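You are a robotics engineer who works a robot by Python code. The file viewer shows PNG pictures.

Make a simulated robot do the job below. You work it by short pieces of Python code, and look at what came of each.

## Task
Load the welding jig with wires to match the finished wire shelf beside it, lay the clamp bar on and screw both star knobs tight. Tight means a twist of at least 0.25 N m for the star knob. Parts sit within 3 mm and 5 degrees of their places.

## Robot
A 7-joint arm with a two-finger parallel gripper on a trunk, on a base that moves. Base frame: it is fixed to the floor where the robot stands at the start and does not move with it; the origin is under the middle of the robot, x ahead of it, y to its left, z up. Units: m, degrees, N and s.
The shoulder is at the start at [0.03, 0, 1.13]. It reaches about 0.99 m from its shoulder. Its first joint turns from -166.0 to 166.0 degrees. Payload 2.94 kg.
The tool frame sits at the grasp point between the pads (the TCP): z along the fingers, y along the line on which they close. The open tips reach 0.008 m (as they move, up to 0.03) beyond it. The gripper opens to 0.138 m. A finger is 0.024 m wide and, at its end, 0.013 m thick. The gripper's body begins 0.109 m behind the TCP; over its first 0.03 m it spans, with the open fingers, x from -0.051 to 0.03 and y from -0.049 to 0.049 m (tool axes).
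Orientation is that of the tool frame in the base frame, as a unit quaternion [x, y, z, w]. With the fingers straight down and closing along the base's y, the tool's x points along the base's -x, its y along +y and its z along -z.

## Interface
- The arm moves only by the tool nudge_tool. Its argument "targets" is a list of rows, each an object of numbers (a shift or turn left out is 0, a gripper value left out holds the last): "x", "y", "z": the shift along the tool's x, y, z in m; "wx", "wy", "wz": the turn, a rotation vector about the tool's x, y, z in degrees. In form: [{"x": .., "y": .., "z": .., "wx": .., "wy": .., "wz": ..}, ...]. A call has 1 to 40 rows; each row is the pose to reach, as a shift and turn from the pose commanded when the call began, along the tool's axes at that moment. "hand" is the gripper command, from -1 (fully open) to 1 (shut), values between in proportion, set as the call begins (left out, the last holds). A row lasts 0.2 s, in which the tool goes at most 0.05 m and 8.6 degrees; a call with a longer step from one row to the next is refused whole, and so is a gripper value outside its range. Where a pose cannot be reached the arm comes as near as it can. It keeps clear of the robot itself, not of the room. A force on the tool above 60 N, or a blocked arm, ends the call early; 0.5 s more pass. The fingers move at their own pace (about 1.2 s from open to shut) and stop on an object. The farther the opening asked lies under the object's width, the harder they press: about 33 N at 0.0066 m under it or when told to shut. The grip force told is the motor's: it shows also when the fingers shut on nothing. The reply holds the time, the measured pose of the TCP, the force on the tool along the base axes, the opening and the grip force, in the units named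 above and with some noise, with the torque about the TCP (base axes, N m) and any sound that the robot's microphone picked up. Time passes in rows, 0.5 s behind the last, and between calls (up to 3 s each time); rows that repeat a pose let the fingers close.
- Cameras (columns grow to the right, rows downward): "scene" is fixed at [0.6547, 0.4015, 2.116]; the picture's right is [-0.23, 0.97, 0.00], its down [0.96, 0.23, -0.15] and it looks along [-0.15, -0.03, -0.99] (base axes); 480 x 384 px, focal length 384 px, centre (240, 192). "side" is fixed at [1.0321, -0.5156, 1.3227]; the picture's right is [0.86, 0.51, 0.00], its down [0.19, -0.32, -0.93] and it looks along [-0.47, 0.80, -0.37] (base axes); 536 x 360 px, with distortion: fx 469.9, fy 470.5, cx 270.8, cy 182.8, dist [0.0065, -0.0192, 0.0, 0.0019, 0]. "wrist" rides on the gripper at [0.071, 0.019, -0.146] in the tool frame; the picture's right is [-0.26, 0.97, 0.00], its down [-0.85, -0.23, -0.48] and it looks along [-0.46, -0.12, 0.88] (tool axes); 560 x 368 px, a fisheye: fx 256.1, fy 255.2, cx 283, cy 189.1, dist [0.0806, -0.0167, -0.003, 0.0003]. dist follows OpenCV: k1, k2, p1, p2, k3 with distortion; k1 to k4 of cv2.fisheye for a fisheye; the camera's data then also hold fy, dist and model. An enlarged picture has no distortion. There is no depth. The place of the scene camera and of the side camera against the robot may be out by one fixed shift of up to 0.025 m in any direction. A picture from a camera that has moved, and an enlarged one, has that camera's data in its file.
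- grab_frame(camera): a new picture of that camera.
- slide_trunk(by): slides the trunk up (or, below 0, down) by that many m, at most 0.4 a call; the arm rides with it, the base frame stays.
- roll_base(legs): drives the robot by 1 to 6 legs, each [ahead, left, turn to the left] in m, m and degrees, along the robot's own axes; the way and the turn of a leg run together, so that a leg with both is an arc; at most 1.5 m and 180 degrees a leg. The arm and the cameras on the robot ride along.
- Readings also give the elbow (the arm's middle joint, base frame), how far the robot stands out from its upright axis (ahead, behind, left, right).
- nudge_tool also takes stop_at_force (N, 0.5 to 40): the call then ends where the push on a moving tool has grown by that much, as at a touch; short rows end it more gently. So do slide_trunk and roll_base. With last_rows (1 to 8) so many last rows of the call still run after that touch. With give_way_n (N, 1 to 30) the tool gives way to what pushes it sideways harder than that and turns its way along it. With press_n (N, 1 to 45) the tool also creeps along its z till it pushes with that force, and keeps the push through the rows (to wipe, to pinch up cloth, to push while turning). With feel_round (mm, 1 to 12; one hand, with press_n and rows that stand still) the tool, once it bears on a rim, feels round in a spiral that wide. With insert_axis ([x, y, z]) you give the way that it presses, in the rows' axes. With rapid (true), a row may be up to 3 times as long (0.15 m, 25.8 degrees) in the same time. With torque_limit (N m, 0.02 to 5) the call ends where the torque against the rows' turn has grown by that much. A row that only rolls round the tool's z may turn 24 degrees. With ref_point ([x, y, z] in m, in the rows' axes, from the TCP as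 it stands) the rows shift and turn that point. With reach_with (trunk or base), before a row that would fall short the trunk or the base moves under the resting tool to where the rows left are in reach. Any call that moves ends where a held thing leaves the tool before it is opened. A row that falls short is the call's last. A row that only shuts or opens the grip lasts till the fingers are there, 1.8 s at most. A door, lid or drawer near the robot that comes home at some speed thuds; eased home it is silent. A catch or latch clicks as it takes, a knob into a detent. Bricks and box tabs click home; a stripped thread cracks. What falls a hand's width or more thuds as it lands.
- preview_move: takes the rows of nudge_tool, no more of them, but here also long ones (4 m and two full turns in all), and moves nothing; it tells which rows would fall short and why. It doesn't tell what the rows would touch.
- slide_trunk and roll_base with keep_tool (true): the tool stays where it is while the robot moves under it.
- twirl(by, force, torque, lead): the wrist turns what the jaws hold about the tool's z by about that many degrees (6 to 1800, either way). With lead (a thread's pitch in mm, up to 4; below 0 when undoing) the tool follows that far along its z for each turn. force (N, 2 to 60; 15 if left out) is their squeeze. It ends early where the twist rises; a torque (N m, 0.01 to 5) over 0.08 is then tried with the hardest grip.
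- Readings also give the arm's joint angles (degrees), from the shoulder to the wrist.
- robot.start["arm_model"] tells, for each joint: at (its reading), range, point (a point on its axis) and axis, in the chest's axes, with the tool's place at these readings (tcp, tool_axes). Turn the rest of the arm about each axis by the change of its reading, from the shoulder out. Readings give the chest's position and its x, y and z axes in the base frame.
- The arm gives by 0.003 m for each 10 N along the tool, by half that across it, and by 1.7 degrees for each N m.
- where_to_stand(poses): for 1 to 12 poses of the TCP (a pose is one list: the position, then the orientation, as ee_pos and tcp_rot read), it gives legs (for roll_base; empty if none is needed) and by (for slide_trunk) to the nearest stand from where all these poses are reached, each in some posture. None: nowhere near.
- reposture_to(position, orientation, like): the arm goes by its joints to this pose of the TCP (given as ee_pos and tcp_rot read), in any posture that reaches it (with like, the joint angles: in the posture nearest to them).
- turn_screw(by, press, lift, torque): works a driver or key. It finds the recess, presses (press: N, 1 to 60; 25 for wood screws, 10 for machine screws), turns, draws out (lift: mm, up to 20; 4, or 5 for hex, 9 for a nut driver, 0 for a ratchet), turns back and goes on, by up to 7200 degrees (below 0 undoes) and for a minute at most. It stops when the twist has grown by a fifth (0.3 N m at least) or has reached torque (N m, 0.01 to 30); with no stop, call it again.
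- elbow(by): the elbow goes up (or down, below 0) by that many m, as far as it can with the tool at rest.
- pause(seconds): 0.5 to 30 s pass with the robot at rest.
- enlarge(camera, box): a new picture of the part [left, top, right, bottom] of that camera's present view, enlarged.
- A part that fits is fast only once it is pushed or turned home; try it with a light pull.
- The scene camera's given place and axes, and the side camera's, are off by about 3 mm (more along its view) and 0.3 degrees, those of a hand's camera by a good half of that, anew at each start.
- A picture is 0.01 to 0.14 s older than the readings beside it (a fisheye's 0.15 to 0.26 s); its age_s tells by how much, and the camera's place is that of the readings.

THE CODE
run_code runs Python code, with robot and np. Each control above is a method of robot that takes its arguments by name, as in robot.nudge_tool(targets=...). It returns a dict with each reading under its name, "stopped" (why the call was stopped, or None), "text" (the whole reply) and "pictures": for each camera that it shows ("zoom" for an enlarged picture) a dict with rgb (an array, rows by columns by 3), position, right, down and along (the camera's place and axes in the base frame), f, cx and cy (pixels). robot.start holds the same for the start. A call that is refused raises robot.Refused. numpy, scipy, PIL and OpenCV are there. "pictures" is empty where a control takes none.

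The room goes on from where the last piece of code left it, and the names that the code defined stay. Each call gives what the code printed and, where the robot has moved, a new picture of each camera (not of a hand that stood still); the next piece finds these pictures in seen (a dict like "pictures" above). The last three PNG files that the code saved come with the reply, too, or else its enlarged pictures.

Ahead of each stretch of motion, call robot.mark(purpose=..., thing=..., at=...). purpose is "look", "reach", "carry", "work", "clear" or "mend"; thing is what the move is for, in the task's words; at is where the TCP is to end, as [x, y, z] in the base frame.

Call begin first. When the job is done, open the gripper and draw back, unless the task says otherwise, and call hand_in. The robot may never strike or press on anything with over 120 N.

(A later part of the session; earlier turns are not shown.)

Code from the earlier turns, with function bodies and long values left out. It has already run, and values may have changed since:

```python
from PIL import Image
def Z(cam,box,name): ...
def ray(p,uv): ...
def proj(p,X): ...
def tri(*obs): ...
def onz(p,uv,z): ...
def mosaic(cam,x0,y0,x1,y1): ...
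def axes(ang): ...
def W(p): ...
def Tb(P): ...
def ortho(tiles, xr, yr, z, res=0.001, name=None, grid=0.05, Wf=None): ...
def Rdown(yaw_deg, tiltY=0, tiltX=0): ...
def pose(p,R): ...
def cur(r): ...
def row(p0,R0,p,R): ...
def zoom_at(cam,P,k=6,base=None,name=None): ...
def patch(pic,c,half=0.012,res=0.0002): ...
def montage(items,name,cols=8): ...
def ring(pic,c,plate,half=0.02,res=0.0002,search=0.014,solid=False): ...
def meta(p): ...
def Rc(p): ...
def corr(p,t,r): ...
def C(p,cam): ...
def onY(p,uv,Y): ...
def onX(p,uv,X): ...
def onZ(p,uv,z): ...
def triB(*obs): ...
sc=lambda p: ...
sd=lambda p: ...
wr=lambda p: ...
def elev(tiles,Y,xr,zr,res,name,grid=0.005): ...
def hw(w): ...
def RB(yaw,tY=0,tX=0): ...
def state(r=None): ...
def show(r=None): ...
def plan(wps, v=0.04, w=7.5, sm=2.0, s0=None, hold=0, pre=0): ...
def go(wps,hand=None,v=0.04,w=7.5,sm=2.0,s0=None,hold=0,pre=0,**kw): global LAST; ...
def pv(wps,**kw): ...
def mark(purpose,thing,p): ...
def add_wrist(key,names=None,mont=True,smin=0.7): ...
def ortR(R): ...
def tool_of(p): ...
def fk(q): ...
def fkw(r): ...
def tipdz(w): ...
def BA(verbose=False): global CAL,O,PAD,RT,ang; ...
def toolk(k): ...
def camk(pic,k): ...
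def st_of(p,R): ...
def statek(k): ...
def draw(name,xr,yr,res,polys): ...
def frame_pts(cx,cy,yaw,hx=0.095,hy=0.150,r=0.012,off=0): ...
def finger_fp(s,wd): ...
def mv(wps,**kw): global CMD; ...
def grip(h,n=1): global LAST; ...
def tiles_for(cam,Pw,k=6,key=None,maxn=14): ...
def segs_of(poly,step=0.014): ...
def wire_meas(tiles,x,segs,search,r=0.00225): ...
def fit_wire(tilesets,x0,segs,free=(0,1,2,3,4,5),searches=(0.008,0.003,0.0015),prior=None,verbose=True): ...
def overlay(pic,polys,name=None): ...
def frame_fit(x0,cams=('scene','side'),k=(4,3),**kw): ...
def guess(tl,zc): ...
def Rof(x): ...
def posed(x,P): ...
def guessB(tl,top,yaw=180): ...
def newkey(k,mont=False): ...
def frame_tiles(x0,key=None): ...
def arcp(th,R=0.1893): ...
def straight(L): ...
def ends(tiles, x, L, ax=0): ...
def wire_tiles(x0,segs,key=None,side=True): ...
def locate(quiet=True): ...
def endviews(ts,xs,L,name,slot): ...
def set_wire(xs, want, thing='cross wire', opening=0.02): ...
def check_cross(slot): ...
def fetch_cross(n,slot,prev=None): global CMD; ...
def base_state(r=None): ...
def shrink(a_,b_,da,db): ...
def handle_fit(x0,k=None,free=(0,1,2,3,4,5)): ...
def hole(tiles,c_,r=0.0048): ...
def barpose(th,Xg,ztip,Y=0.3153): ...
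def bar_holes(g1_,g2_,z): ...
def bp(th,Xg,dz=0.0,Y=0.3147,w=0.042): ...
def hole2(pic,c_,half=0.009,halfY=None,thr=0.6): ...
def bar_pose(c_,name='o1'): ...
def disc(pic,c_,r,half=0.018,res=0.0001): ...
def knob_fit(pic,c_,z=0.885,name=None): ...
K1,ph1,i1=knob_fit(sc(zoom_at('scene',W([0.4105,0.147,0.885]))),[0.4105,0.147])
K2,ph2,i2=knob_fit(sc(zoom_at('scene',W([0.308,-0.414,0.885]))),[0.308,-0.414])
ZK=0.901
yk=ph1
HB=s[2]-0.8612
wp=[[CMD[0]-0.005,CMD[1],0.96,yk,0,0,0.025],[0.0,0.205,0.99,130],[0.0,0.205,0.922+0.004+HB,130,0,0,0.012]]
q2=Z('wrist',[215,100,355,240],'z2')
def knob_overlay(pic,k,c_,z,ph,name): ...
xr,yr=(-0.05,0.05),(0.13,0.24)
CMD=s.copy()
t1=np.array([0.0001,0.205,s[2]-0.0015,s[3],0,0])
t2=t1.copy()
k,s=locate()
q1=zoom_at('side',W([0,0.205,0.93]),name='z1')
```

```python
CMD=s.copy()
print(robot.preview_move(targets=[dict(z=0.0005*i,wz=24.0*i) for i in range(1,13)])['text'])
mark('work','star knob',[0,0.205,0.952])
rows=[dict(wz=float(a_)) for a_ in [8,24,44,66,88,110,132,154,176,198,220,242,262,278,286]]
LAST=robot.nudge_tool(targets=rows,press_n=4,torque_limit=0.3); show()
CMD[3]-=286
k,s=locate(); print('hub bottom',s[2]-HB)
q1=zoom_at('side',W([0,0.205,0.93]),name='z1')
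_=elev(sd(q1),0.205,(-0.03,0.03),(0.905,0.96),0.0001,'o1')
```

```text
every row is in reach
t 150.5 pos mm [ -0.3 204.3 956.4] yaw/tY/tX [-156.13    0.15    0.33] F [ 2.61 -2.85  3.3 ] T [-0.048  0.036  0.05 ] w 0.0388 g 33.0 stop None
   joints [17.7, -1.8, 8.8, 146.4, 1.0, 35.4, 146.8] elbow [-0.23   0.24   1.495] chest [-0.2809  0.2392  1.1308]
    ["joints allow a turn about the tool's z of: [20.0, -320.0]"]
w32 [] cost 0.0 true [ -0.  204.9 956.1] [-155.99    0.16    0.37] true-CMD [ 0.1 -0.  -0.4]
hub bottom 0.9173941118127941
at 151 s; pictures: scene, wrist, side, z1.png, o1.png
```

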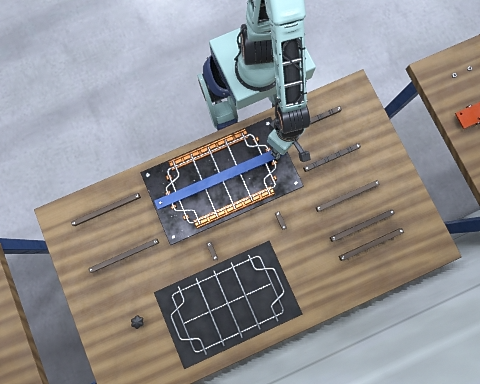

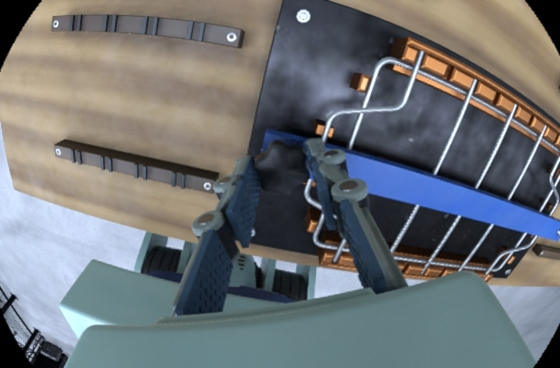

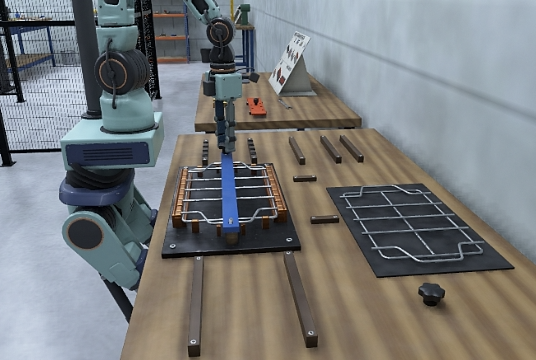

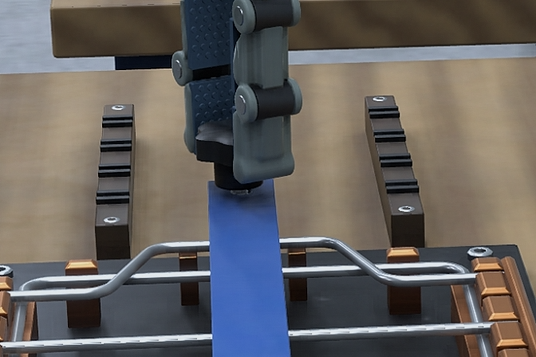

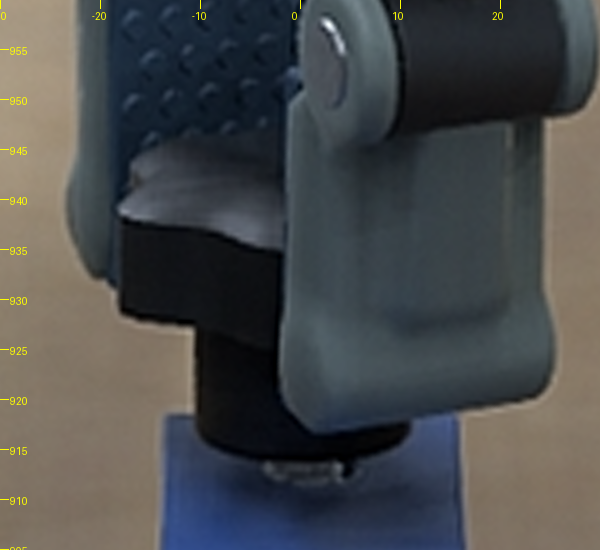

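```python
mark('work','star knob',[0,0.205,0.952])
LAST=robot.twirl(by=1800,lead=1.25,torque=0.38,force=20); show(); print(LAST['text'])
CMD=state()
q1=zoom_at('side',W([0,0.205,0.93]),name='z1')
_=elev(sd(q1),0.205,(-0.03,0.03),(0.900,0.955),0.0001,'o1')
q2=Z('wrist',[215,100,355,240],'z2')
```

```text
t 214.7 pos mm [ -0.6 204.4 956. ] yaw/tY/tX [-17.82   0.5   -0.52] F [ 0.3 -0.1 -0.2] T [ 0.038 -0.016  0.03 ] w 0.0571 g 0.1 stop None
   joints [-11.9, -2.2, -19.8, 146.8, -2.0, 34.9, 12.1] elbow [-0.232  0.233  1.494] chest [-0.281   0.2393  1.1309]
    ['mean force: [0.04, -0.24, -1.15]', 'fingers rolled: 761.0', 'strokes: 7']
clock: 214.7
ee_pos: [0.3316, 0.4549, 0.956]
tcp_rot: [-0.167, 0.986, -0.002, 0.006]
force: [0.3, 0.1, -0.2]
mean force: [0.04, -0.24, -1.15]
ft_torque: [0.04, 0.01, 0.03]
gripper_width: 0.0571
grip_force: 0.1
joint angles: [-11.9, -2.2, -19.8, 146.8, -2.0, 34.9, 12.1]
elbow: [0.1295, 0.3388, 1.494]
trunk travel left (down, up): [-0.352, 0.102]
robot x, y, heading: [0.0846, 0.3175, 37.5]
stands out: [0.333, 0.283, 0.283, 0.283]
chest position: [0.0868, 0.3139, 1.1309]
chest axes: [[0.7936, 0.6085, 0.0], [-0.6085, 0.7936, 0.0], [0.0, 0.0, 1.0]]
fingers rolled: 761.0
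strokes: 7
z2 (560, 560, 3) {'position': array([0.2577, 0.4505, 1.1014]), 'right': array([-0.0696,  0.9976, -0.0029]), 'down': array([0.873 , 0.0624, 0.4837]), 'along': array([ 0.4827,  0.0312, -0.8752]), 'f': 972.4, 'cx': 271.7, 'cy': 358.7, 'age_s': 0.232}
at 215 s; pictures: scene, wrist, side, z1.png, o1.png, z2.png
```

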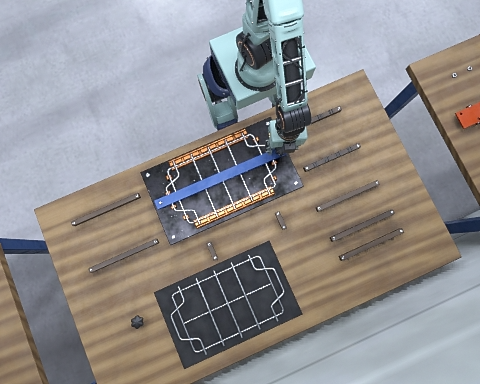

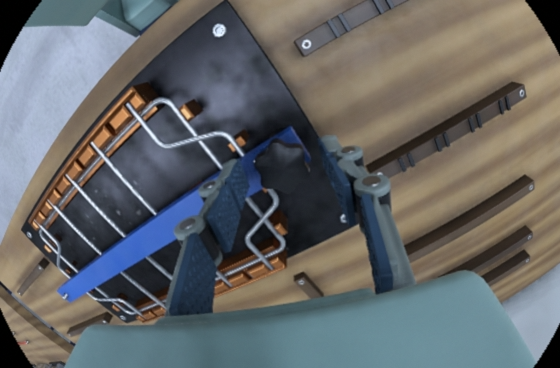

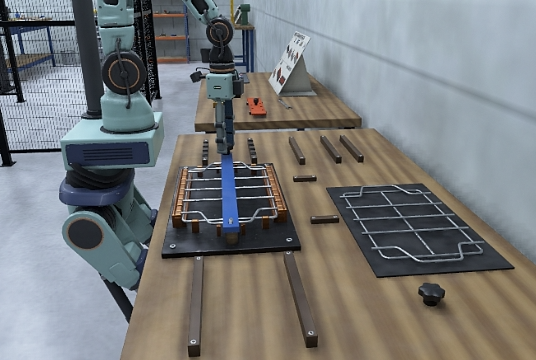

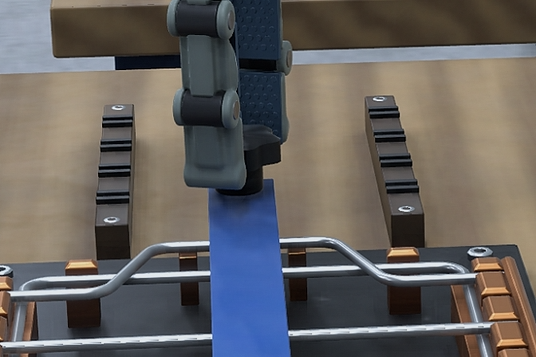

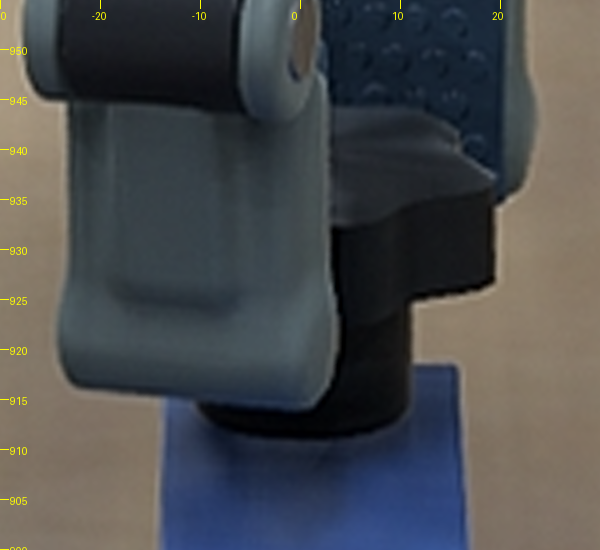

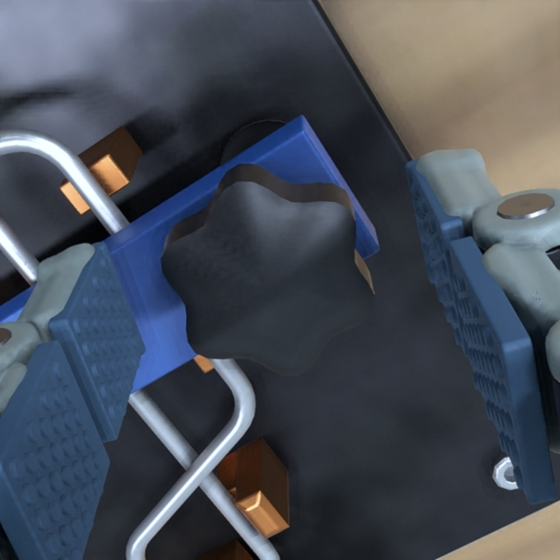

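```python
k,s=locate()
mark('work','star knob',[0,0.205,0.952])
LAST=robot.twirl(by=720,lead=1.25,torque=0.38,force=20); show(); print(LAST['text'][-400:])
CMD=state()
q1=zoom_at('side',W([0,0.205,0.93]),name='z1')
_=elev(sd(q1),0.205,(-0.03,0.03),(0.900,0.955),0.0001,'o1')
q2=Z('wrist',[215,100,355,240],'z2')
```

```text
w33 ['P-1+1', 'W0', 'W3', 'H2', 'H4', 'S1'] cost 1.0 true [  0.5 204.8 955.2] [-17.71   0.32  -0.34] true-CMD [ 1.2  0.4 -0.8]
t 257.8 pos mm [ -0.8 204.1 956.7] yaw/tY/tX [-116.18    0.3    -0.28] F [-0.06  0.92  0.2 ] T [-0.018  0.026 -0.01 ] w 0.0577 g 0.0 stop the twist at the wrist rose to the torque asked for
   joints [-0.4, -2.3, -8.7, 146.8, -0.9, 35.0, 109.1] elbow [-0.232  0.235  1.492] chest [-0.281   0.2393  1.1309]
    ['mean force: [0.14, 0.06, 0.18]', 'fingers rolled: 443.0', 'strokes: 6', 'stopped: the twist at the wrist rose to the torque asked for']
.7, 146.8, -0.9, 35.0, 109.1]
elbow: [0.129, 0.34, 1.492]
trunk travel left (down, up): [-0.352, 0.102]
robot x, y, heading: [0.0846, 0.3175, 37.5]
stands out: [0.352, 0.283, 0.283, 0.283]
chest position: [0.0868, 0.3139, 1.1309]
chest axes: [[0.7936, 0.6085, 0.0], [-0.6085, 0.7936, 0.0], [0.0, 0.0, 1.0]]
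fingers rolled: 443.0
strokes: 6
stopped: the twist at the wrist rose to the torque asked for
z2 (560, 560, 3) {'position': array([0.3367, 0.5278, 1.1015]), 'right': array([ 0.997 , -0.0772,  0.0094]), 'down': array([-0.0724, -0.8774,  0.4743]), 'along': array([-0.0283, -0.4736, -0.8803]), 'f': 972.4, 'cx': 271.7, 'cy': 358.7, 'age_s': 0.219}
at 258 s; pictures: scene, wrist, side, z1.png, o1.png, z2.png
```

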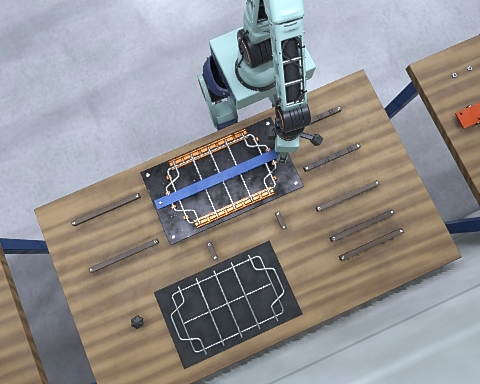

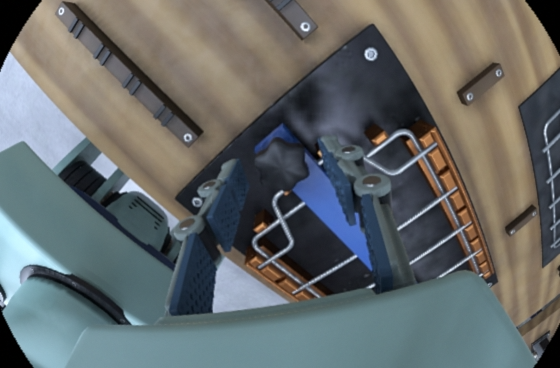

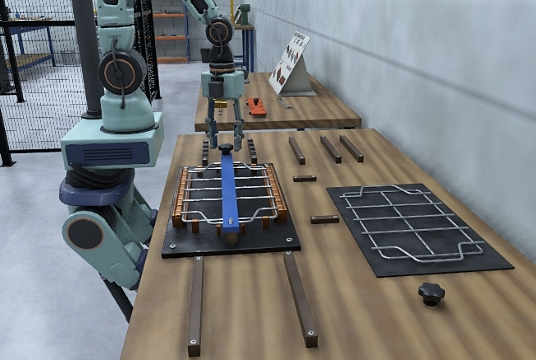

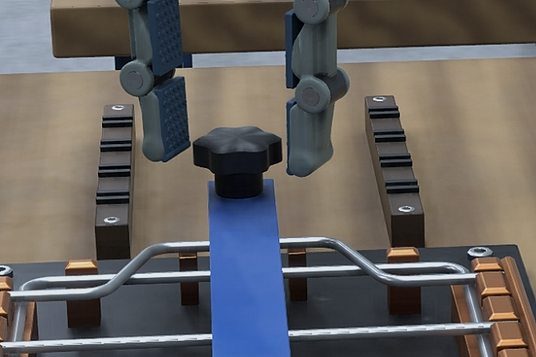

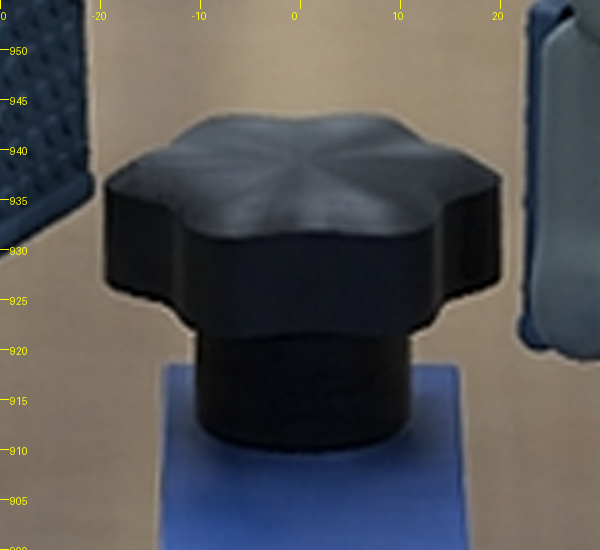

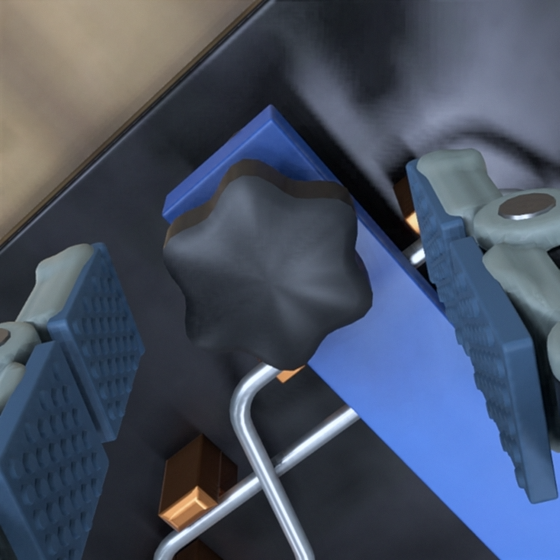

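```python
k,s=locate(); CMD=s.copy()
wp=[[CMD[0],CMD[1],0.99,CMD[3],0,0,0.02],[0.29,-0.09,0.985,20]]
pv(wp,s0=CMD.copy())
mark('reach','star knob',[*K2,ZK]); mv(wp,hand=hw(0.056))
b0=base_state(); dB=np.array([-0.30,-0.045])-b0[:2]; th=np.radians(b0[2]); leg=np.array([[np.cos(th),np.sin(th)],[-np.sin(th),np.cos(th)]])@dB; print(leg)
LAST=robot.roll_base(legs=[[float(leg[0]),float(leg[1]),0.0]]); show(); b1=base_state(); print(b1)
CMD[:2]+=b1[:2]-b0[:2]; CMD[3]+=b1[2]-b0[2]
k,s=locate(); CMD=s.copy()
K2,ph2,i2=(K2,ph2,i2); yk=ph2
wp=[[K2[0],K2[1],0.95,yk],[K2[0],K2[1],0.922,yk,0,0,0.02]]
pv(wp,s0=CMD.copy())
mv(wp,hold=1)
k,s=locate()
q3=Z('wrist',[200,100,370,270],'z3')
knob_overlay(q3,k,K2,0.885,ph2,'o1')
```

```text
w34 ['P-1+1', 'P+1+1', 'W1', 'W3', 'S0', 'S1', 'S2', 'S3'] cost 1.1 true [ -0.4 204.3 955.9] [-116.1     0.5    -0.22] true-CMD [ 0.4  0.2 -0.8]
22 rows: every row is in reach
t 262.7 pos mm [289.  -89.3 984.1] yaw/tY/tX [19.92  0.02  0.11] F [ 0.38 -0.16  0.3 ] T [0.   0.   0.01] w 0.0565 g 0.1 stop None
   joints [33.0, 48.7, 2.5, 61.2, -1.9, 70.2, -50.2] elbow [-0.003  0.085  1.344] chest [-0.281   0.2394  1.1309]
    ["joints allow a turn about the tool's z of: [240.0, -140.0]"]
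   reading-CMD [-1.   0.7 -0.9] [-0.08  0.02  0.11]
[-0.0216 -0.2884]
t 265.9 pos mm [ 271.6 -382.3  983.7] yaw/tY/tX [20.08  0.02  0.11] F [0.98 0.64 0.6 ] T [-0.006 -0.008 -0.04 ] w 0.0565 g 0.0 stop None
   joints [33.0, 48.7, 2.5, 61.3, -1.9, 70.2, -50.2] elbow [-0.02  -0.211  1.345] chest [-0.3001 -0.0532  1.1325]
[-0.3012 -0.0531  0.7477]
w35 ['S2', 'S3'] cost 0.4 true [ 272.5 -381.2  984.6] [20.04  0.03  0.09] true-CMD [ 3.   5.5 -0.4]
7 rows: every row is in reach
t 267.7 pos mm [ 305.2 -415.5  920.9] yaw/tY/tX [41.34  0.22  0.12] F [-0.24 -0.32  0.4 ] T [ 0.006  0.008 -0.01 ] w 0.0565 g 0.0 stop None
   joints [35.1, 62.4, 6.2, 45.6, -5.6, 72.2, -71.2] elbow [ 0.007 -0.243  1.27 ] chest [-0.3001 -0.0536  1.1325]
    ["joints allow a turn about the tool's z of: [260.0, -110.0]"]
   reading-CMD [ 0.3 -1.4 -1.1] [0.08 0.22 0.12]
w36 ['S2'] cost 1.2 true [ 305.3 -414.5  922.2] [41.38  0.12  0.18] true-CMD [ 0.4 -0.4  0.2]
z3 (560, 560, 3) {'position': array([0.9156, 0.0779, 1.0669]), 'right': array([-0.8931,  0.4499,  0.0002]), 'down': array([0.395 , 0.7839, 0.4791]), 'along': array([ 0.2153,  0.428 , -0.8778]), 'f': 791.5, 'cx': 272.8, 'cy': 294.2, 'age_s': 0.245}
at 268 s; pictures: scene, wrist, side, z3.png, o1.png
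```

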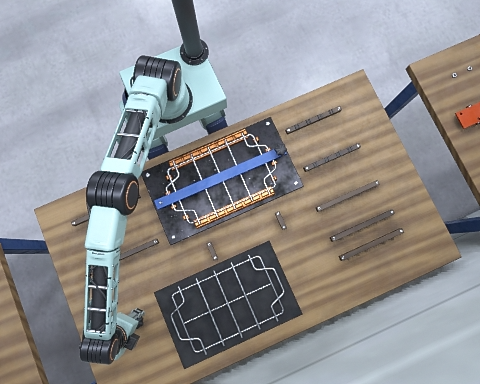

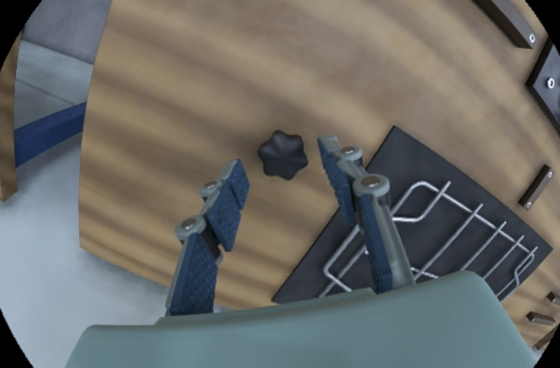

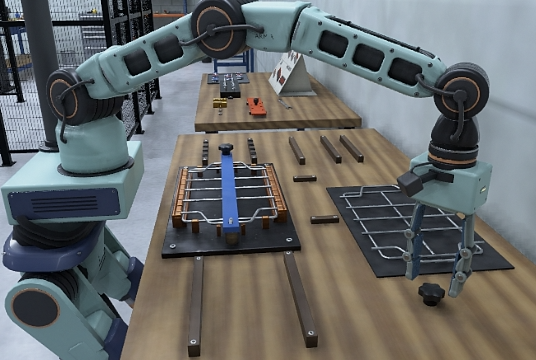

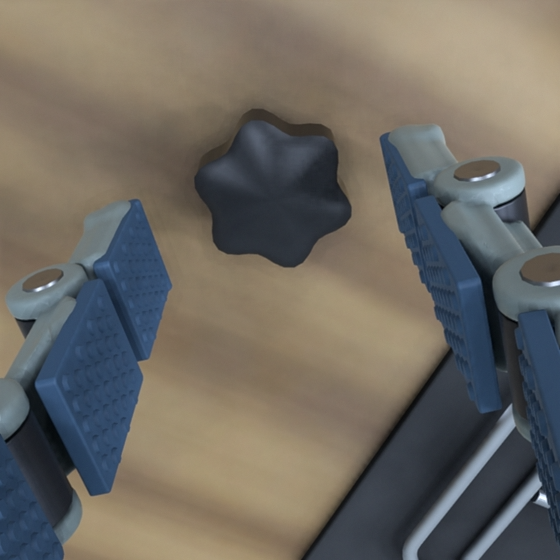

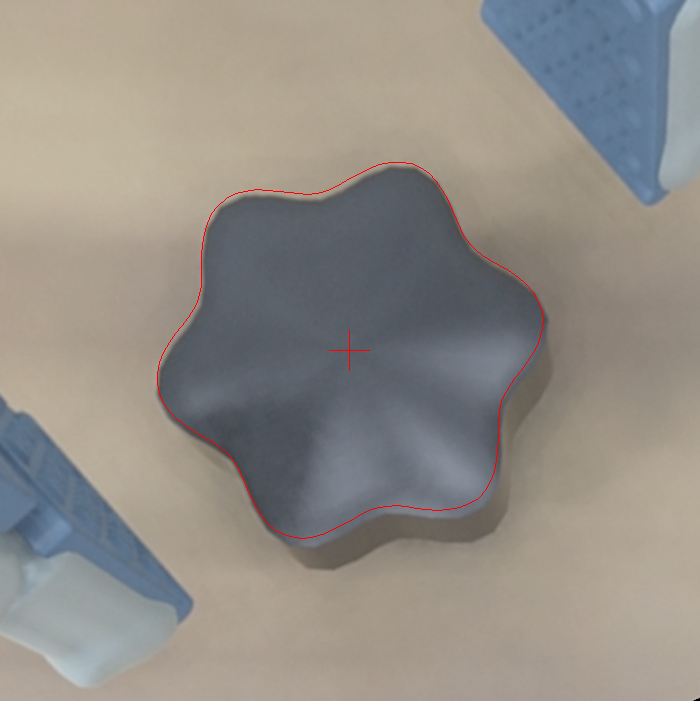

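```python
CMD=s.copy(); gk=K2+[-0.0006,-0.0002]
mark('reach','star knob',[*gk,ZK])
mv([[*gk,0.9003,yk]],v=0.009,sm=1.5)
grip(1.0)
k,s=locate(); HB=s[2]-0.8612; print('hub below TCP',HB); CMD=s.copy()
wp=[[CMD[0]-0.005,CMD[1]+0.003,0.955,yk,0,0,0.025],[0.0,-0.205,0.99,119],[0.0,-0.205,0.922+0.004+HB,119,0,0,0.012]]
pv(wp,s0=CMD.copy())
mark('carry','star knob',[0,-0.205,0.96]); mv(wp,hold=1)
k,s=locate()
q1=zoom_at('side',W([0,-0.205,0.93]),name='z1'); q2=Z('wrist',[215,100,355,240],'z2')
knob_overlay(q2,k,[0,-0.205],s[2]-HB+0.024,s[3],'o2')
_=elev(sd(q1),-0.205,(-0.03,0.03),(0.905,0.96),0.0001,'o1')
```

```text
t 268.7 pos mm [ 303.2 -414.1  899.6] yaw/tY/tX [41.34 -0.33 -0.24] F [ 0.22 -0.54  1.3 ] T [-0.012  0.034 -0.01 ] w 0.0565 g 0.1 stop None
   joints [34.8, 63.6, 5.9, 46.9, -6.0, 69.7, -70.8] elbow [ 0.011 -0.243  1.264] chest [-0.3001 -0.0537  1.1325]
    ["joints allow a turn about the tool's z of: [260.0, -110.0]"]
   reading-CMD [-1.1  0.3 -0.7] [ 0.08 -0.33 -0.24]
t 269.8 pos mm [ 302.8 -412.6  900.1] yaw/tY/tX [41.34 -0.22 -0.35] F [-0.04  0.28 -0.6 ] T [ 0.022 -0.004  0.01 ] w 0.0389 g 31.8 stop None
   joints [34.8, 63.4, 5.9, 47.2, -6.0, 69.5, -70.8] elbow [ 0.009 -0.242  1.264] chest [-0.3    -0.0536  1.1325]
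    ['mean force: [0.16, -0.22, -0.06]', "joints allow a turn about the tool's z of: [260.0, -110.0]"]
w37 ['S2'] cost 0.6 true [ 304.6 -413.1  901.1] [41.32 -0.17 -0.38] true-CMD [0.3 1.2 0.8]
hub below TCP 0.03994745258209198
17 rows: every row is in reach
t 273.5 pos mm [  -1.2 -204.5  966.3] yaw/tY/tX [118.46  -0.05   0.41] F [0.04 0.22 0.  ] T [0.012 0.016 0.04 ] w 0.0389 g 31.6 stop None
   joints [54.1, 4.8, 24.7, 136.6, -2.5, 39.4, -145.4] elbow [-0.222 -0.096  1.489] chest [-0.3    -0.0536  1.1325]
    ["joints allow a turn about the tool's z of: [320.0, -30.0]"]
   reading-CMD [-1.2  0.5  0.4] [-0.54 -0.05  0.41]
w38 ['P-1-1', 'P+1-1', 'F0', 'F2', 'S2', 'S3'] cost 3.7 true [  -1.6 -203.4  968.3] [118.67  -0.15   0.37] true-CMD [-1.6  1.6  2.3]
z2 (560, 560, 3) {'position': array([0.6335, 0.0802, 1.1111]), 'right': array([-0.6376, -0.7703, -0.0005]), 'down': array([-0.6746,  0.5581,  0.4831]), 'along': array([-0.3719,  0.3085, -0.8755]), 'f': 972.4, 'cx': 271.7, 'cy': 358.7, 'age_s': 0.224}
at 274 s; pictures: scene, wrist, side, z2.png, o2.png, o1.png
```

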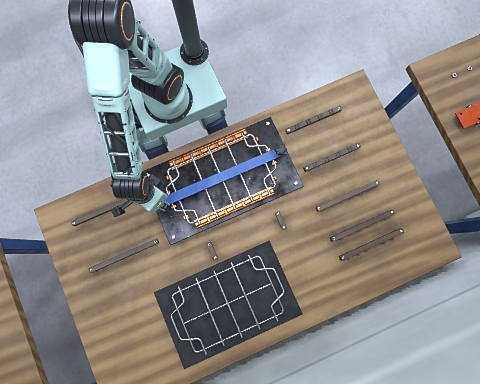

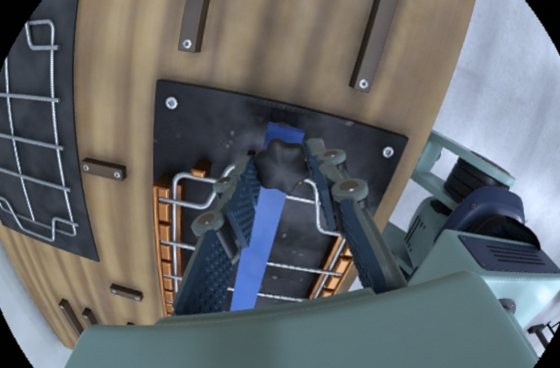

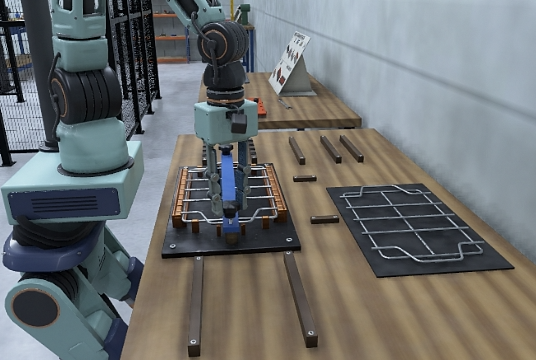

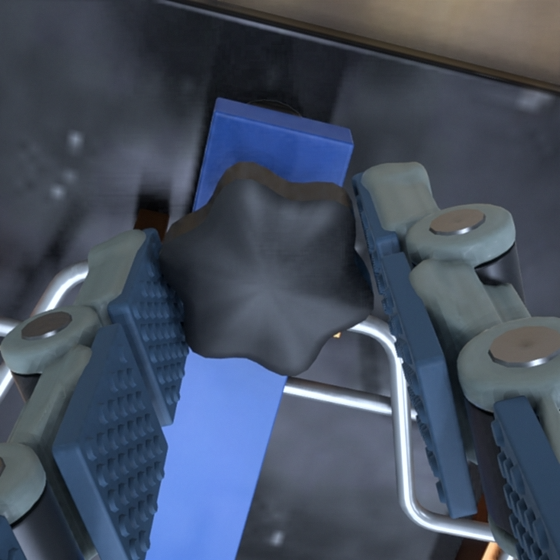

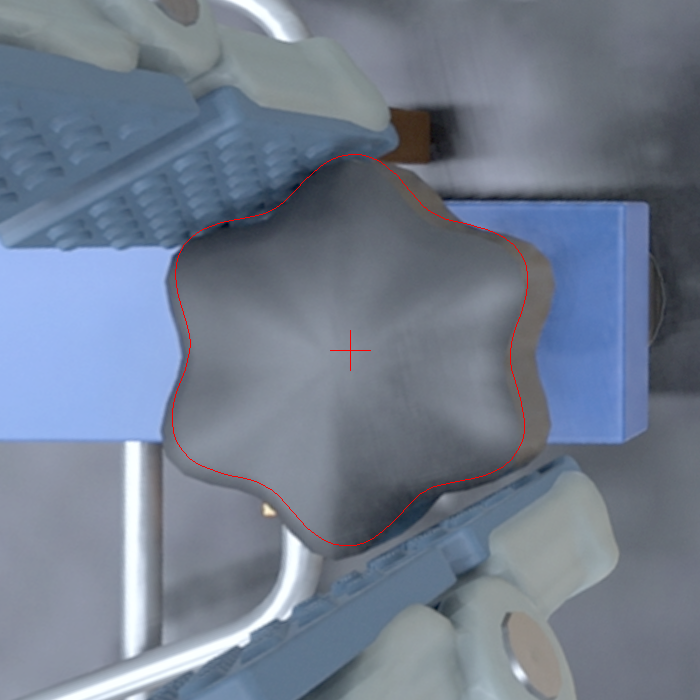

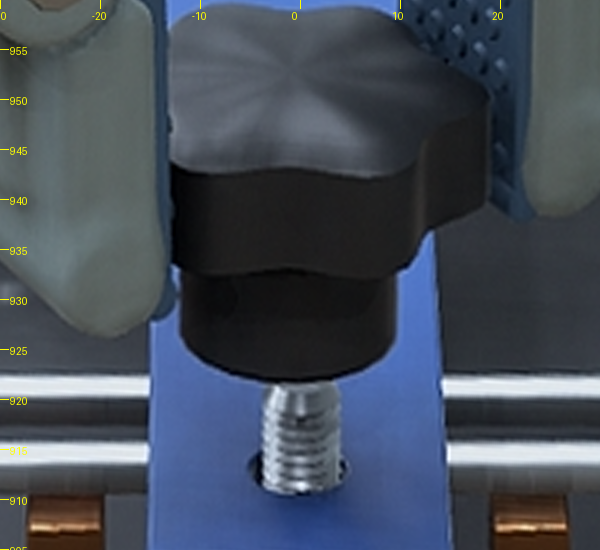

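```python
CMD=s.copy(); HB=s[2]-0.9267
t1=np.array([s[0]+0.0013,s[1]-0.0012,s[2]-0.003,s[3],0,0]); t2=t1.copy(); t2[2]=0.9135+HB+0.002
mark('carry','star knob',t2); mv([[*t1,0.0015],[*t2,0.0015]],sm=0.8,stop_at_force=3.0)
k,s=locate(); print('hub bottom',s[2]-HB)
q1=zoom_at('side',W([0,-0.205,0.93]),name='z1')
_=elev(sd(q1),-0.205,(-0.03,0.03),(0.905,0.96),0.0001,'o1')
```

```text
t 275.1 pos mm [   0.6 -206.6  962.6] yaw/tY/tX [118.57   0.15  -0.17] F [0.2 0.6 0.5] T [-0.006 -0.008  0.01 ] w 0.0389 g 32.2 stop stopped in row 5: the force on the tool changed by as much as was asked; the commanded pose now lies on the row's line, as far along as the tool got
   joints [53.6, 5.5, 24.6, 136.8, -3.8, 38.0, -144.1] elbow [-0.218 -0.099  1.484] chest [-0.3    -0.0536  1.1324]
    ["joints allow a turn about the tool's z of: [320.0, -30.0]", "stopped in row 5: the force on the tool changed by as much as was asked; the commanded pose now lies on the row's line, as far along as the tool got"]
STOPPED; CMD must be re-estimated
   reading-CMD [ 0.8 -2.1  5.5] [-0.09  0.15 -0.17]
w39 ['P-1-1', 'P+1-1', 'F0', 'F2', 'S2', 'S3'] cost 2.3 true [   0.5 -205.6  961.7] [118.65   0.21  -0.38] true-CMD [ 0.7 -1.   4.7]
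hub bottom 0.9201785532413669
at 275 s; pictures: scene, wrist, side, z1.png, o1.png
```

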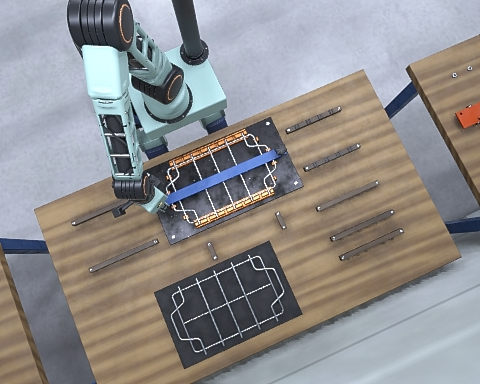

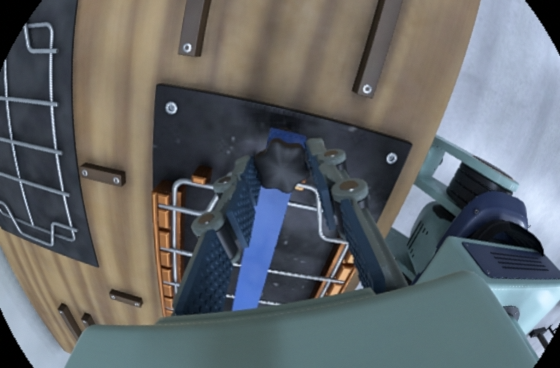

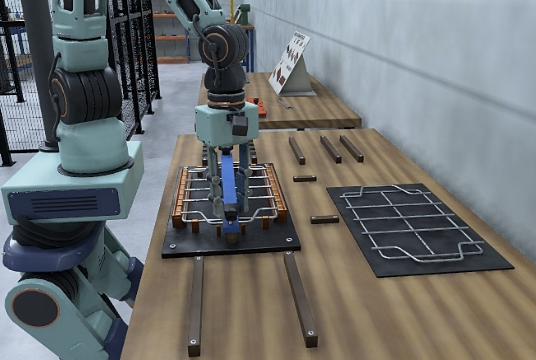

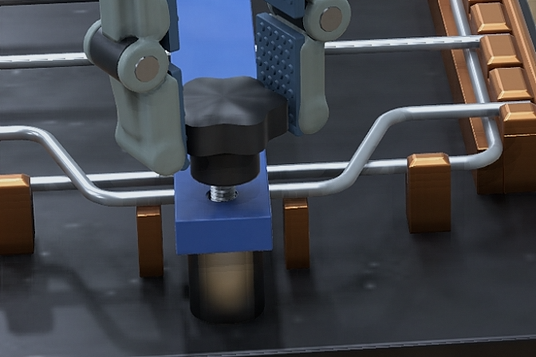

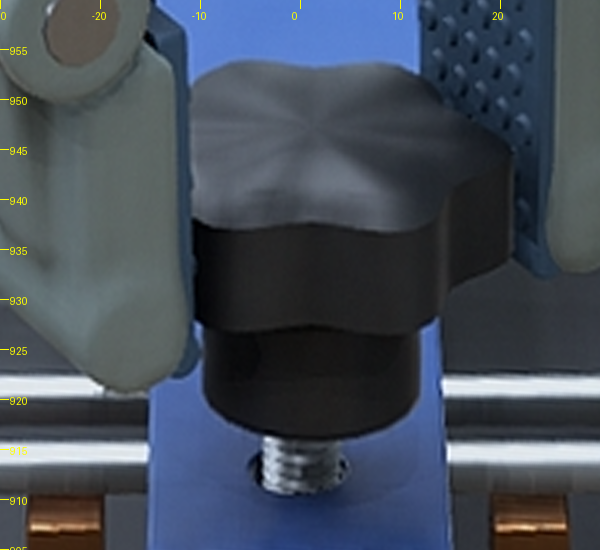

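```python
CMD=s.copy()
t1=np.array([s[0]-0.0008,s[1]+0.0009,s[2]+0.0002,s[3],s[4],s[5]]); t2=t1.copy(); t2[2]-=0.0065
mark('carry','star knob',t2); mv([[*t1,0.0007],[*t2,0.0015]],sm=0.6,stop_at_force=3.0)
k,s=locate(); print('hub bottom',s[2]-HB)
q1=zoom_at('side',W([0,-0.205,0.93]),name='z1')
_=elev(sd(q1),-0.205,(-0.03,0.03),(0.905,0.96),0.0001,'o1')
```

```text
t 277.1 pos mm [  -0.7 -205.   957.6] yaw/tY/tX [118.57   0.16  -0.01] F [ 0.3 -0.1  0.5] T [ 0.086 -0.052  0.04 ] w 0.0389 g 31.9 stop stopped in row 7: the force on the tool changed by as much as was asked; the commanded pose now lies on the row's line, as far along as the tool got
   joints [53.5, 5.9, 24.6, 137.3, -4.0, 37.1, -143.8] elbow [-0.217 -0.095  1.487] chest [-0.3001 -0.0536  1.1325]
    ["joints allow a turn about the tool's z of: [320.0, -30.0]", "stopped in row 7: the force on the tool changed by as much as was asked; the commanded pose now lies on the row's line, as far along as the tool got"]
STOPPED; CMD must be re-estimated
   reading-CMD [-0.4 -0.3  2.2] [-0.08 -0.04  0.37]
w40 ['P-1-1', 'P+1-1', 'F0', 'F2', 'S2', 'S3'] cost 1.3 true [  -0.5 -203.8  957.7] [118.65   0.22  -0.22] true-CMD [-0.2  0.9  2.3]
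hub bottom 0.9161297636577
at 277 s; pictures: scene, wrist, side, z1.png, o1.png
```

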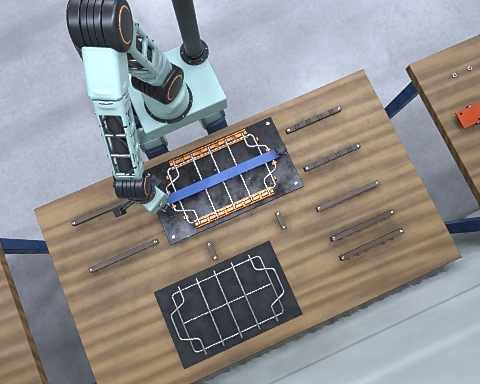

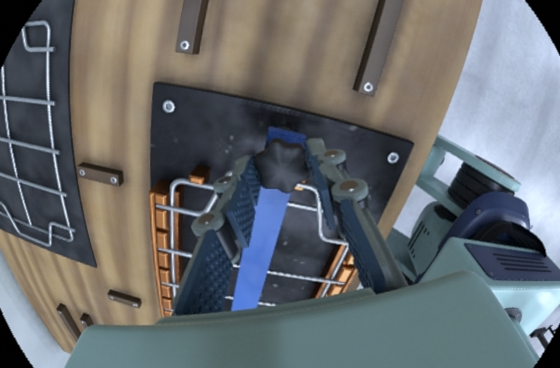

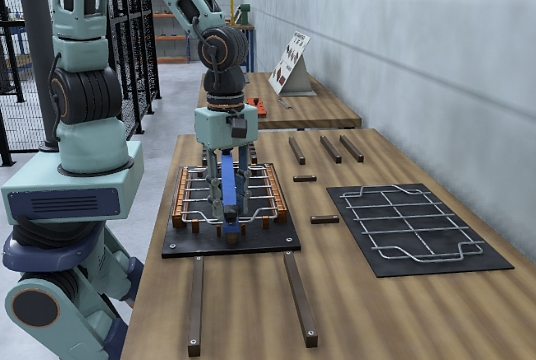

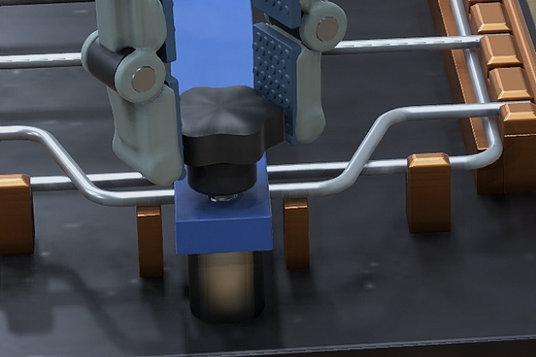

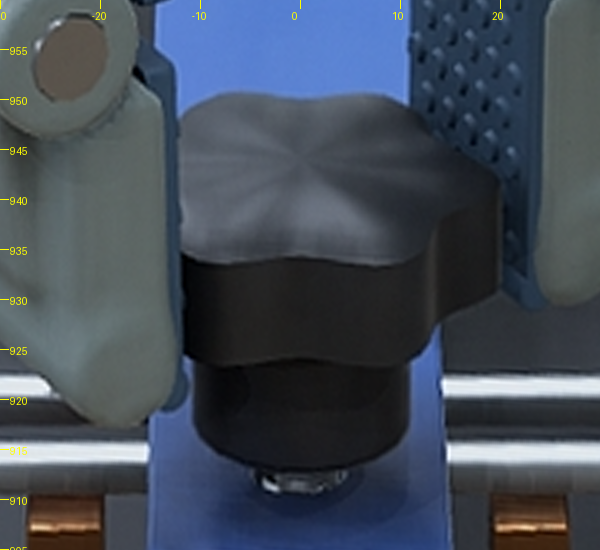

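```python
CMD=s.copy()
prof=[8,24,45,68,91,114,137,160,183,206,229,252,274,291,300]
print(robot.preview_move(targets=[dict(wz=float(a_)) for a_ in prof])['text'])
mark('work','star knob',[0,-0.205,0.953])
LAST=robot.nudge_tool(targets=[dict(wz=float(a_)) for a_ in prof],press_n=4,torque_limit=0.3); show()
CMD[3]-=300
k,s=locate()
q1=zoom_at('side',W([0,-0.205,0.93]),name='z1')
_=elev(sd(q1),-0.205,(-0.03,0.03),(0.900,0.955),0.0001,'o1')
```

```text
every row is in reach
t 280.8 pos mm [  -2.  -204.9  956.4] yaw/tY/tX [178.84  -0.03   0.25] F [-0.02  0.64  3.6 ] T [0.135 0.162 0.05 ] w 0.0389 g 31.5 stop None
   joints [23.5, 5.8, -6.8, 137.0, 1.4, 37.3, 150.4] elbow [-0.206 -0.087  1.488] chest [-0.3001 -0.0534  1.1325]
    ["joints allow a turn about the tool's z of: [20.0, -330.0]"]
w41 [] cost 0.0 true [  -2.1 -207.5  956.6] [-181.17    0.03    0.18] true-CMD [-1.5 -3.7 -1.1]
at 281 s; pictures: scene, wrist, side, z1.png, o1.png
```

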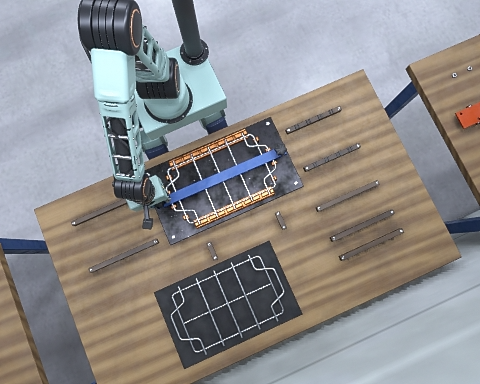

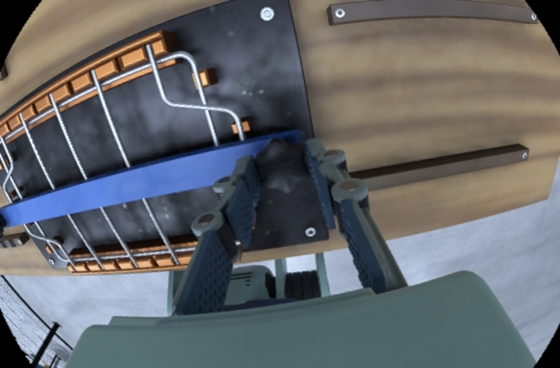

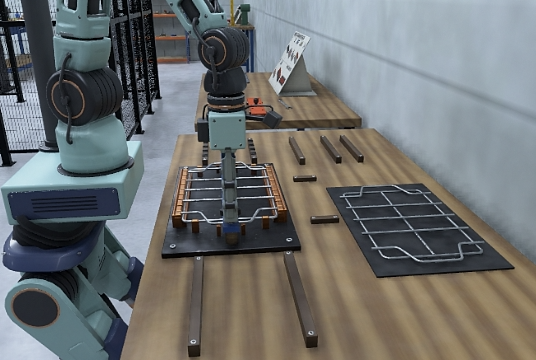

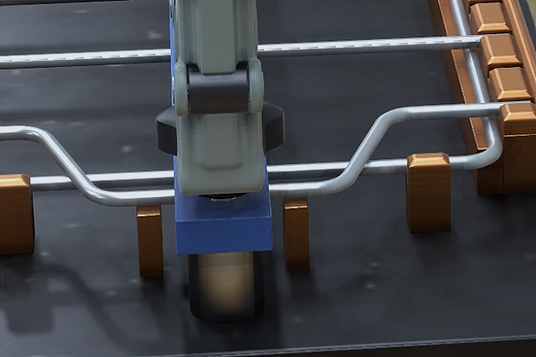

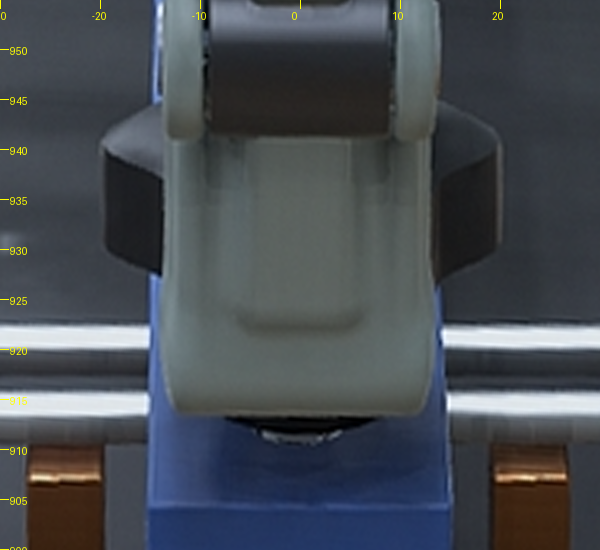

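```python
def stroke(prof,lift=0.0,limit=0.2,back=300):
    global LAST
    pb=np.array([0,8,24,45,68,91,114,137,160,183,206,229,252,274,291,300])*back/300
    rows=[dict(wz=float(-a_),z=-lift) for a_ in pb] if lift==0 else [dict(z=-lift)]+[dict(wz=float(-a_),z=-lift) for a_ in pb[1:]]
    LAST=robot.nudge_tool(targets=rows,hand=hw(0.050)); 
    if LAST['stopped']: show(); return False
    LAST=robot.nudge_tool(targets=[dict(x=0.)],hand=1.0); w_=LAST['gripper_width']; f_=LAST['force']
    LAST=robot.nudge_tool(targets=[dict(wz=float(a_),z=float(a_)/360*0.00125) for a_ in prof],torque_limit=limit)
    print('closed',w_,f_); show(); return not LAST['stopped']
mark('work','star knob',[0,-0.205,0.953])
for i in range(3):
    try: ok=stroke(prof,lift=0.001 if i==0 else 0.0)
    except robot.Refused as e: print('refused',e); break
    if not ok: break
q1=zoom_at('side',W([0,-0.205,0.93]),name='z1')
_=elev(sd(q1),-0.205,(-0.03,0.03),(0.900,0.955),0.0001,'o1')
```

```text
closed 0.0389 [0.1, 1.0, 0.7]
t 288.7 pos mm [   1.3 -205.5  956.3] yaw/tY/tX [178.59   0.04   0.11] F [ 1.27  2.18 -0.2 ] T [-0.002 -0.036  0.04 ] w 0.0389 g 31.9 stop None
   joints [22.8, 5.9, -7.4, 137.0, 1.5, 37.0, 150.7] elbow [-0.205 -0.086  1.488] chest [-0.2999 -0.0533  1.132 ]
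    ["joints allow a turn about the tool's z of: [20.0, -330.0]"]
closed 0.0386 [1.0, 2.0, -0.1]
t 296.9 pos mm [  -0.4 -206.   953.9] yaw/tY/tX [178.59   0.11  -0.04] F [3.71 3.59 2.9 ] T [0.056 0.058 0.01 ] w 0.0386 g 32.9 stop None
   joints [22.0, 6.1, -8.3, 137.1, 1.8, 36.9, 150.2] elbow [-0.206 -0.083  1.486] chest [-0.2999 -0.0532  1.132 ]
    ["joints allow a turn about the tool's z of: [20.0, -330.0]"]
closed 0.0389 [-0.7, 2.4, 0.2]
t 305.3 pos mm [  -1.4 -205.5  952.7] yaw/tY/tX [178.69   0.04   0.11] F [2.17 3.87 1.2 ] T [0.104 0.122 0.03 ] w 0.0389 g 32.0 stop None
   joints [21.7, 6.2, -8.7, 137.3, 1.7, 36.6, 150.2] elbow [-0.205 -0.084  1.485] chest [-0.3021 -0.0551  1.1313]
    ["joints allow a turn about the tool's z of: [20.0, -330.0]"]
at 305 s; pictures: scene, wrist, side, z1.png, o1.png
```

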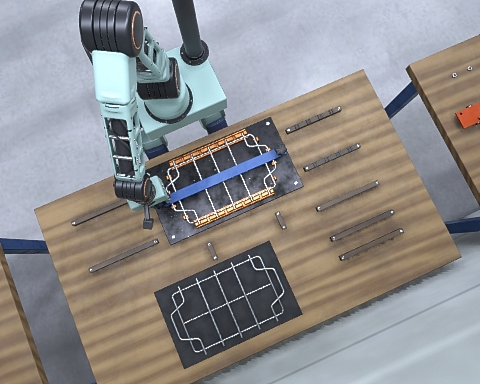

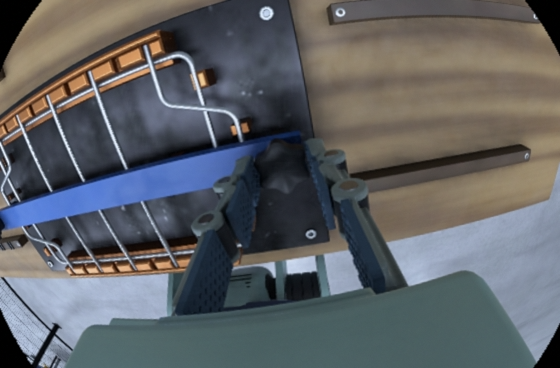

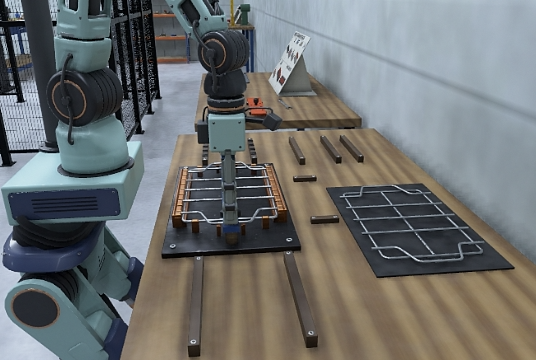

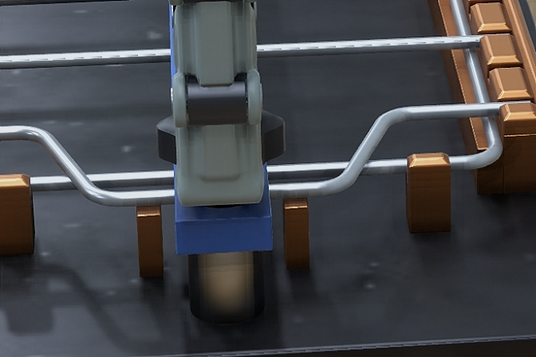

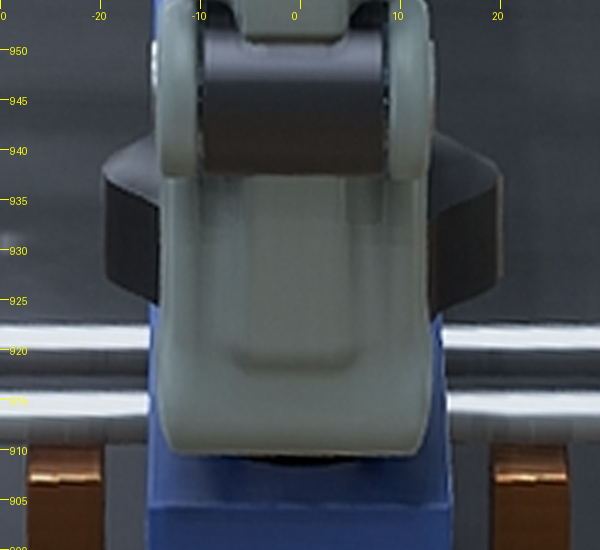

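```python
mark('work','star knob',[0,-0.205,0.952])
pb=[0,8,24,45,68,91,114,137,160,183,206,229,252,274,291,300]
LAST=robot.nudge_tool(targets=[dict(x=0.0004,y=-0.0005,wz=float(-a_)) for a_ in pb],hand=hw(0.050)); show()
grip(1.0)
p5=[8,24,45,68,91,114,134,150]+list(range(160,301,8))
LAST=robot.nudge_tool(targets=[dict(wz=float(a_),z=float(a_)/360*0.00125) for a_ in p5],torque_limit=0.14); show(); print(LAST['text'][-300:])
q1=zoom_at('side',W([0,-0.205,0.93]),name='z1')
_=elev(sd(q1),-0.205,(-0.03,0.03),(0.900,0.955),0.0001,'o1')
```

```text
t 309.1 pos mm [   0.6 -204.8  953.7] yaw/tY/tX [118.93   0.     0.  ] F [ 1.28 -0.46 -0.2 ] T [ 0.008 -0.006  0.   ] w 0.0501 g 0.0 stop None
   joints [43.0, 6.3, 13.7, 137.0, -2.3, 36.9, -145.9] elbow [-0.212 -0.095  1.486] chest [-0.3022 -0.0554  1.1313]
    ["joints allow a turn about the tool's z of: [320.0, -30.0]"]
t 310.0 pos mm [  -0.8 -204.8  953.9] yaw/tY/tX [119.05   0.     0.  ] F [-0.24  0.68  0.3 ] T [ 0.024 -0.018 -0.02 ] w 0.039 g 31.9 stop None
   joints [43.0, 6.2, 13.7, 137.2, -2.2, 36.8, -146.1] elbow [-0.212 -0.095  1.486] chest [-0.3023 -0.0553  1.1313]
    ['mean force: [-0.08, -0.38, -0.05]', "joints allow a turn about the tool's z of: [320.0, -30.0]"]
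t 314.8 pos mm [  -1.  -206.3  952.6] yaw/tY/tX [-119.1    -0.22   -0.05] F [0.5 1.  0.3] T [ 0.    0.   -0.13] w 0.039 g 33.0 stop stopped in row 20: the torque grew by the amount asked; the commanded pose is now the measured one
   joints [20.1, 6.3, -10.1, 137.1, 1.7, 36.8, 88.1] elbow [-0.206 -0.085  1.48 ] chest [-0.3021 -0.0553  1.1313]
    ["joints allow a turn about the tool's z of: [90.0, -260.0]", 'stopped in row 20: the torque grew by the amount asked; the commanded pose is now the measured one']
, heading: [0.247, 0.0681, 37.7]
stands out: [0.374, 0.283, 0.283, 0.283]
chest position: [0.2474, 0.066, 1.1313]
chest axes: [[0.7918, 0.6108, -0.0001], [-0.6108, 0.7918, -0.0001], [0.0, 0.0001, 1.0]]
stopped in row 20: the torque grew by the amount asked; the commanded pose is now the measured one
at 315 s; pictures: scene, wrist, side, z1.png, o1.png
```

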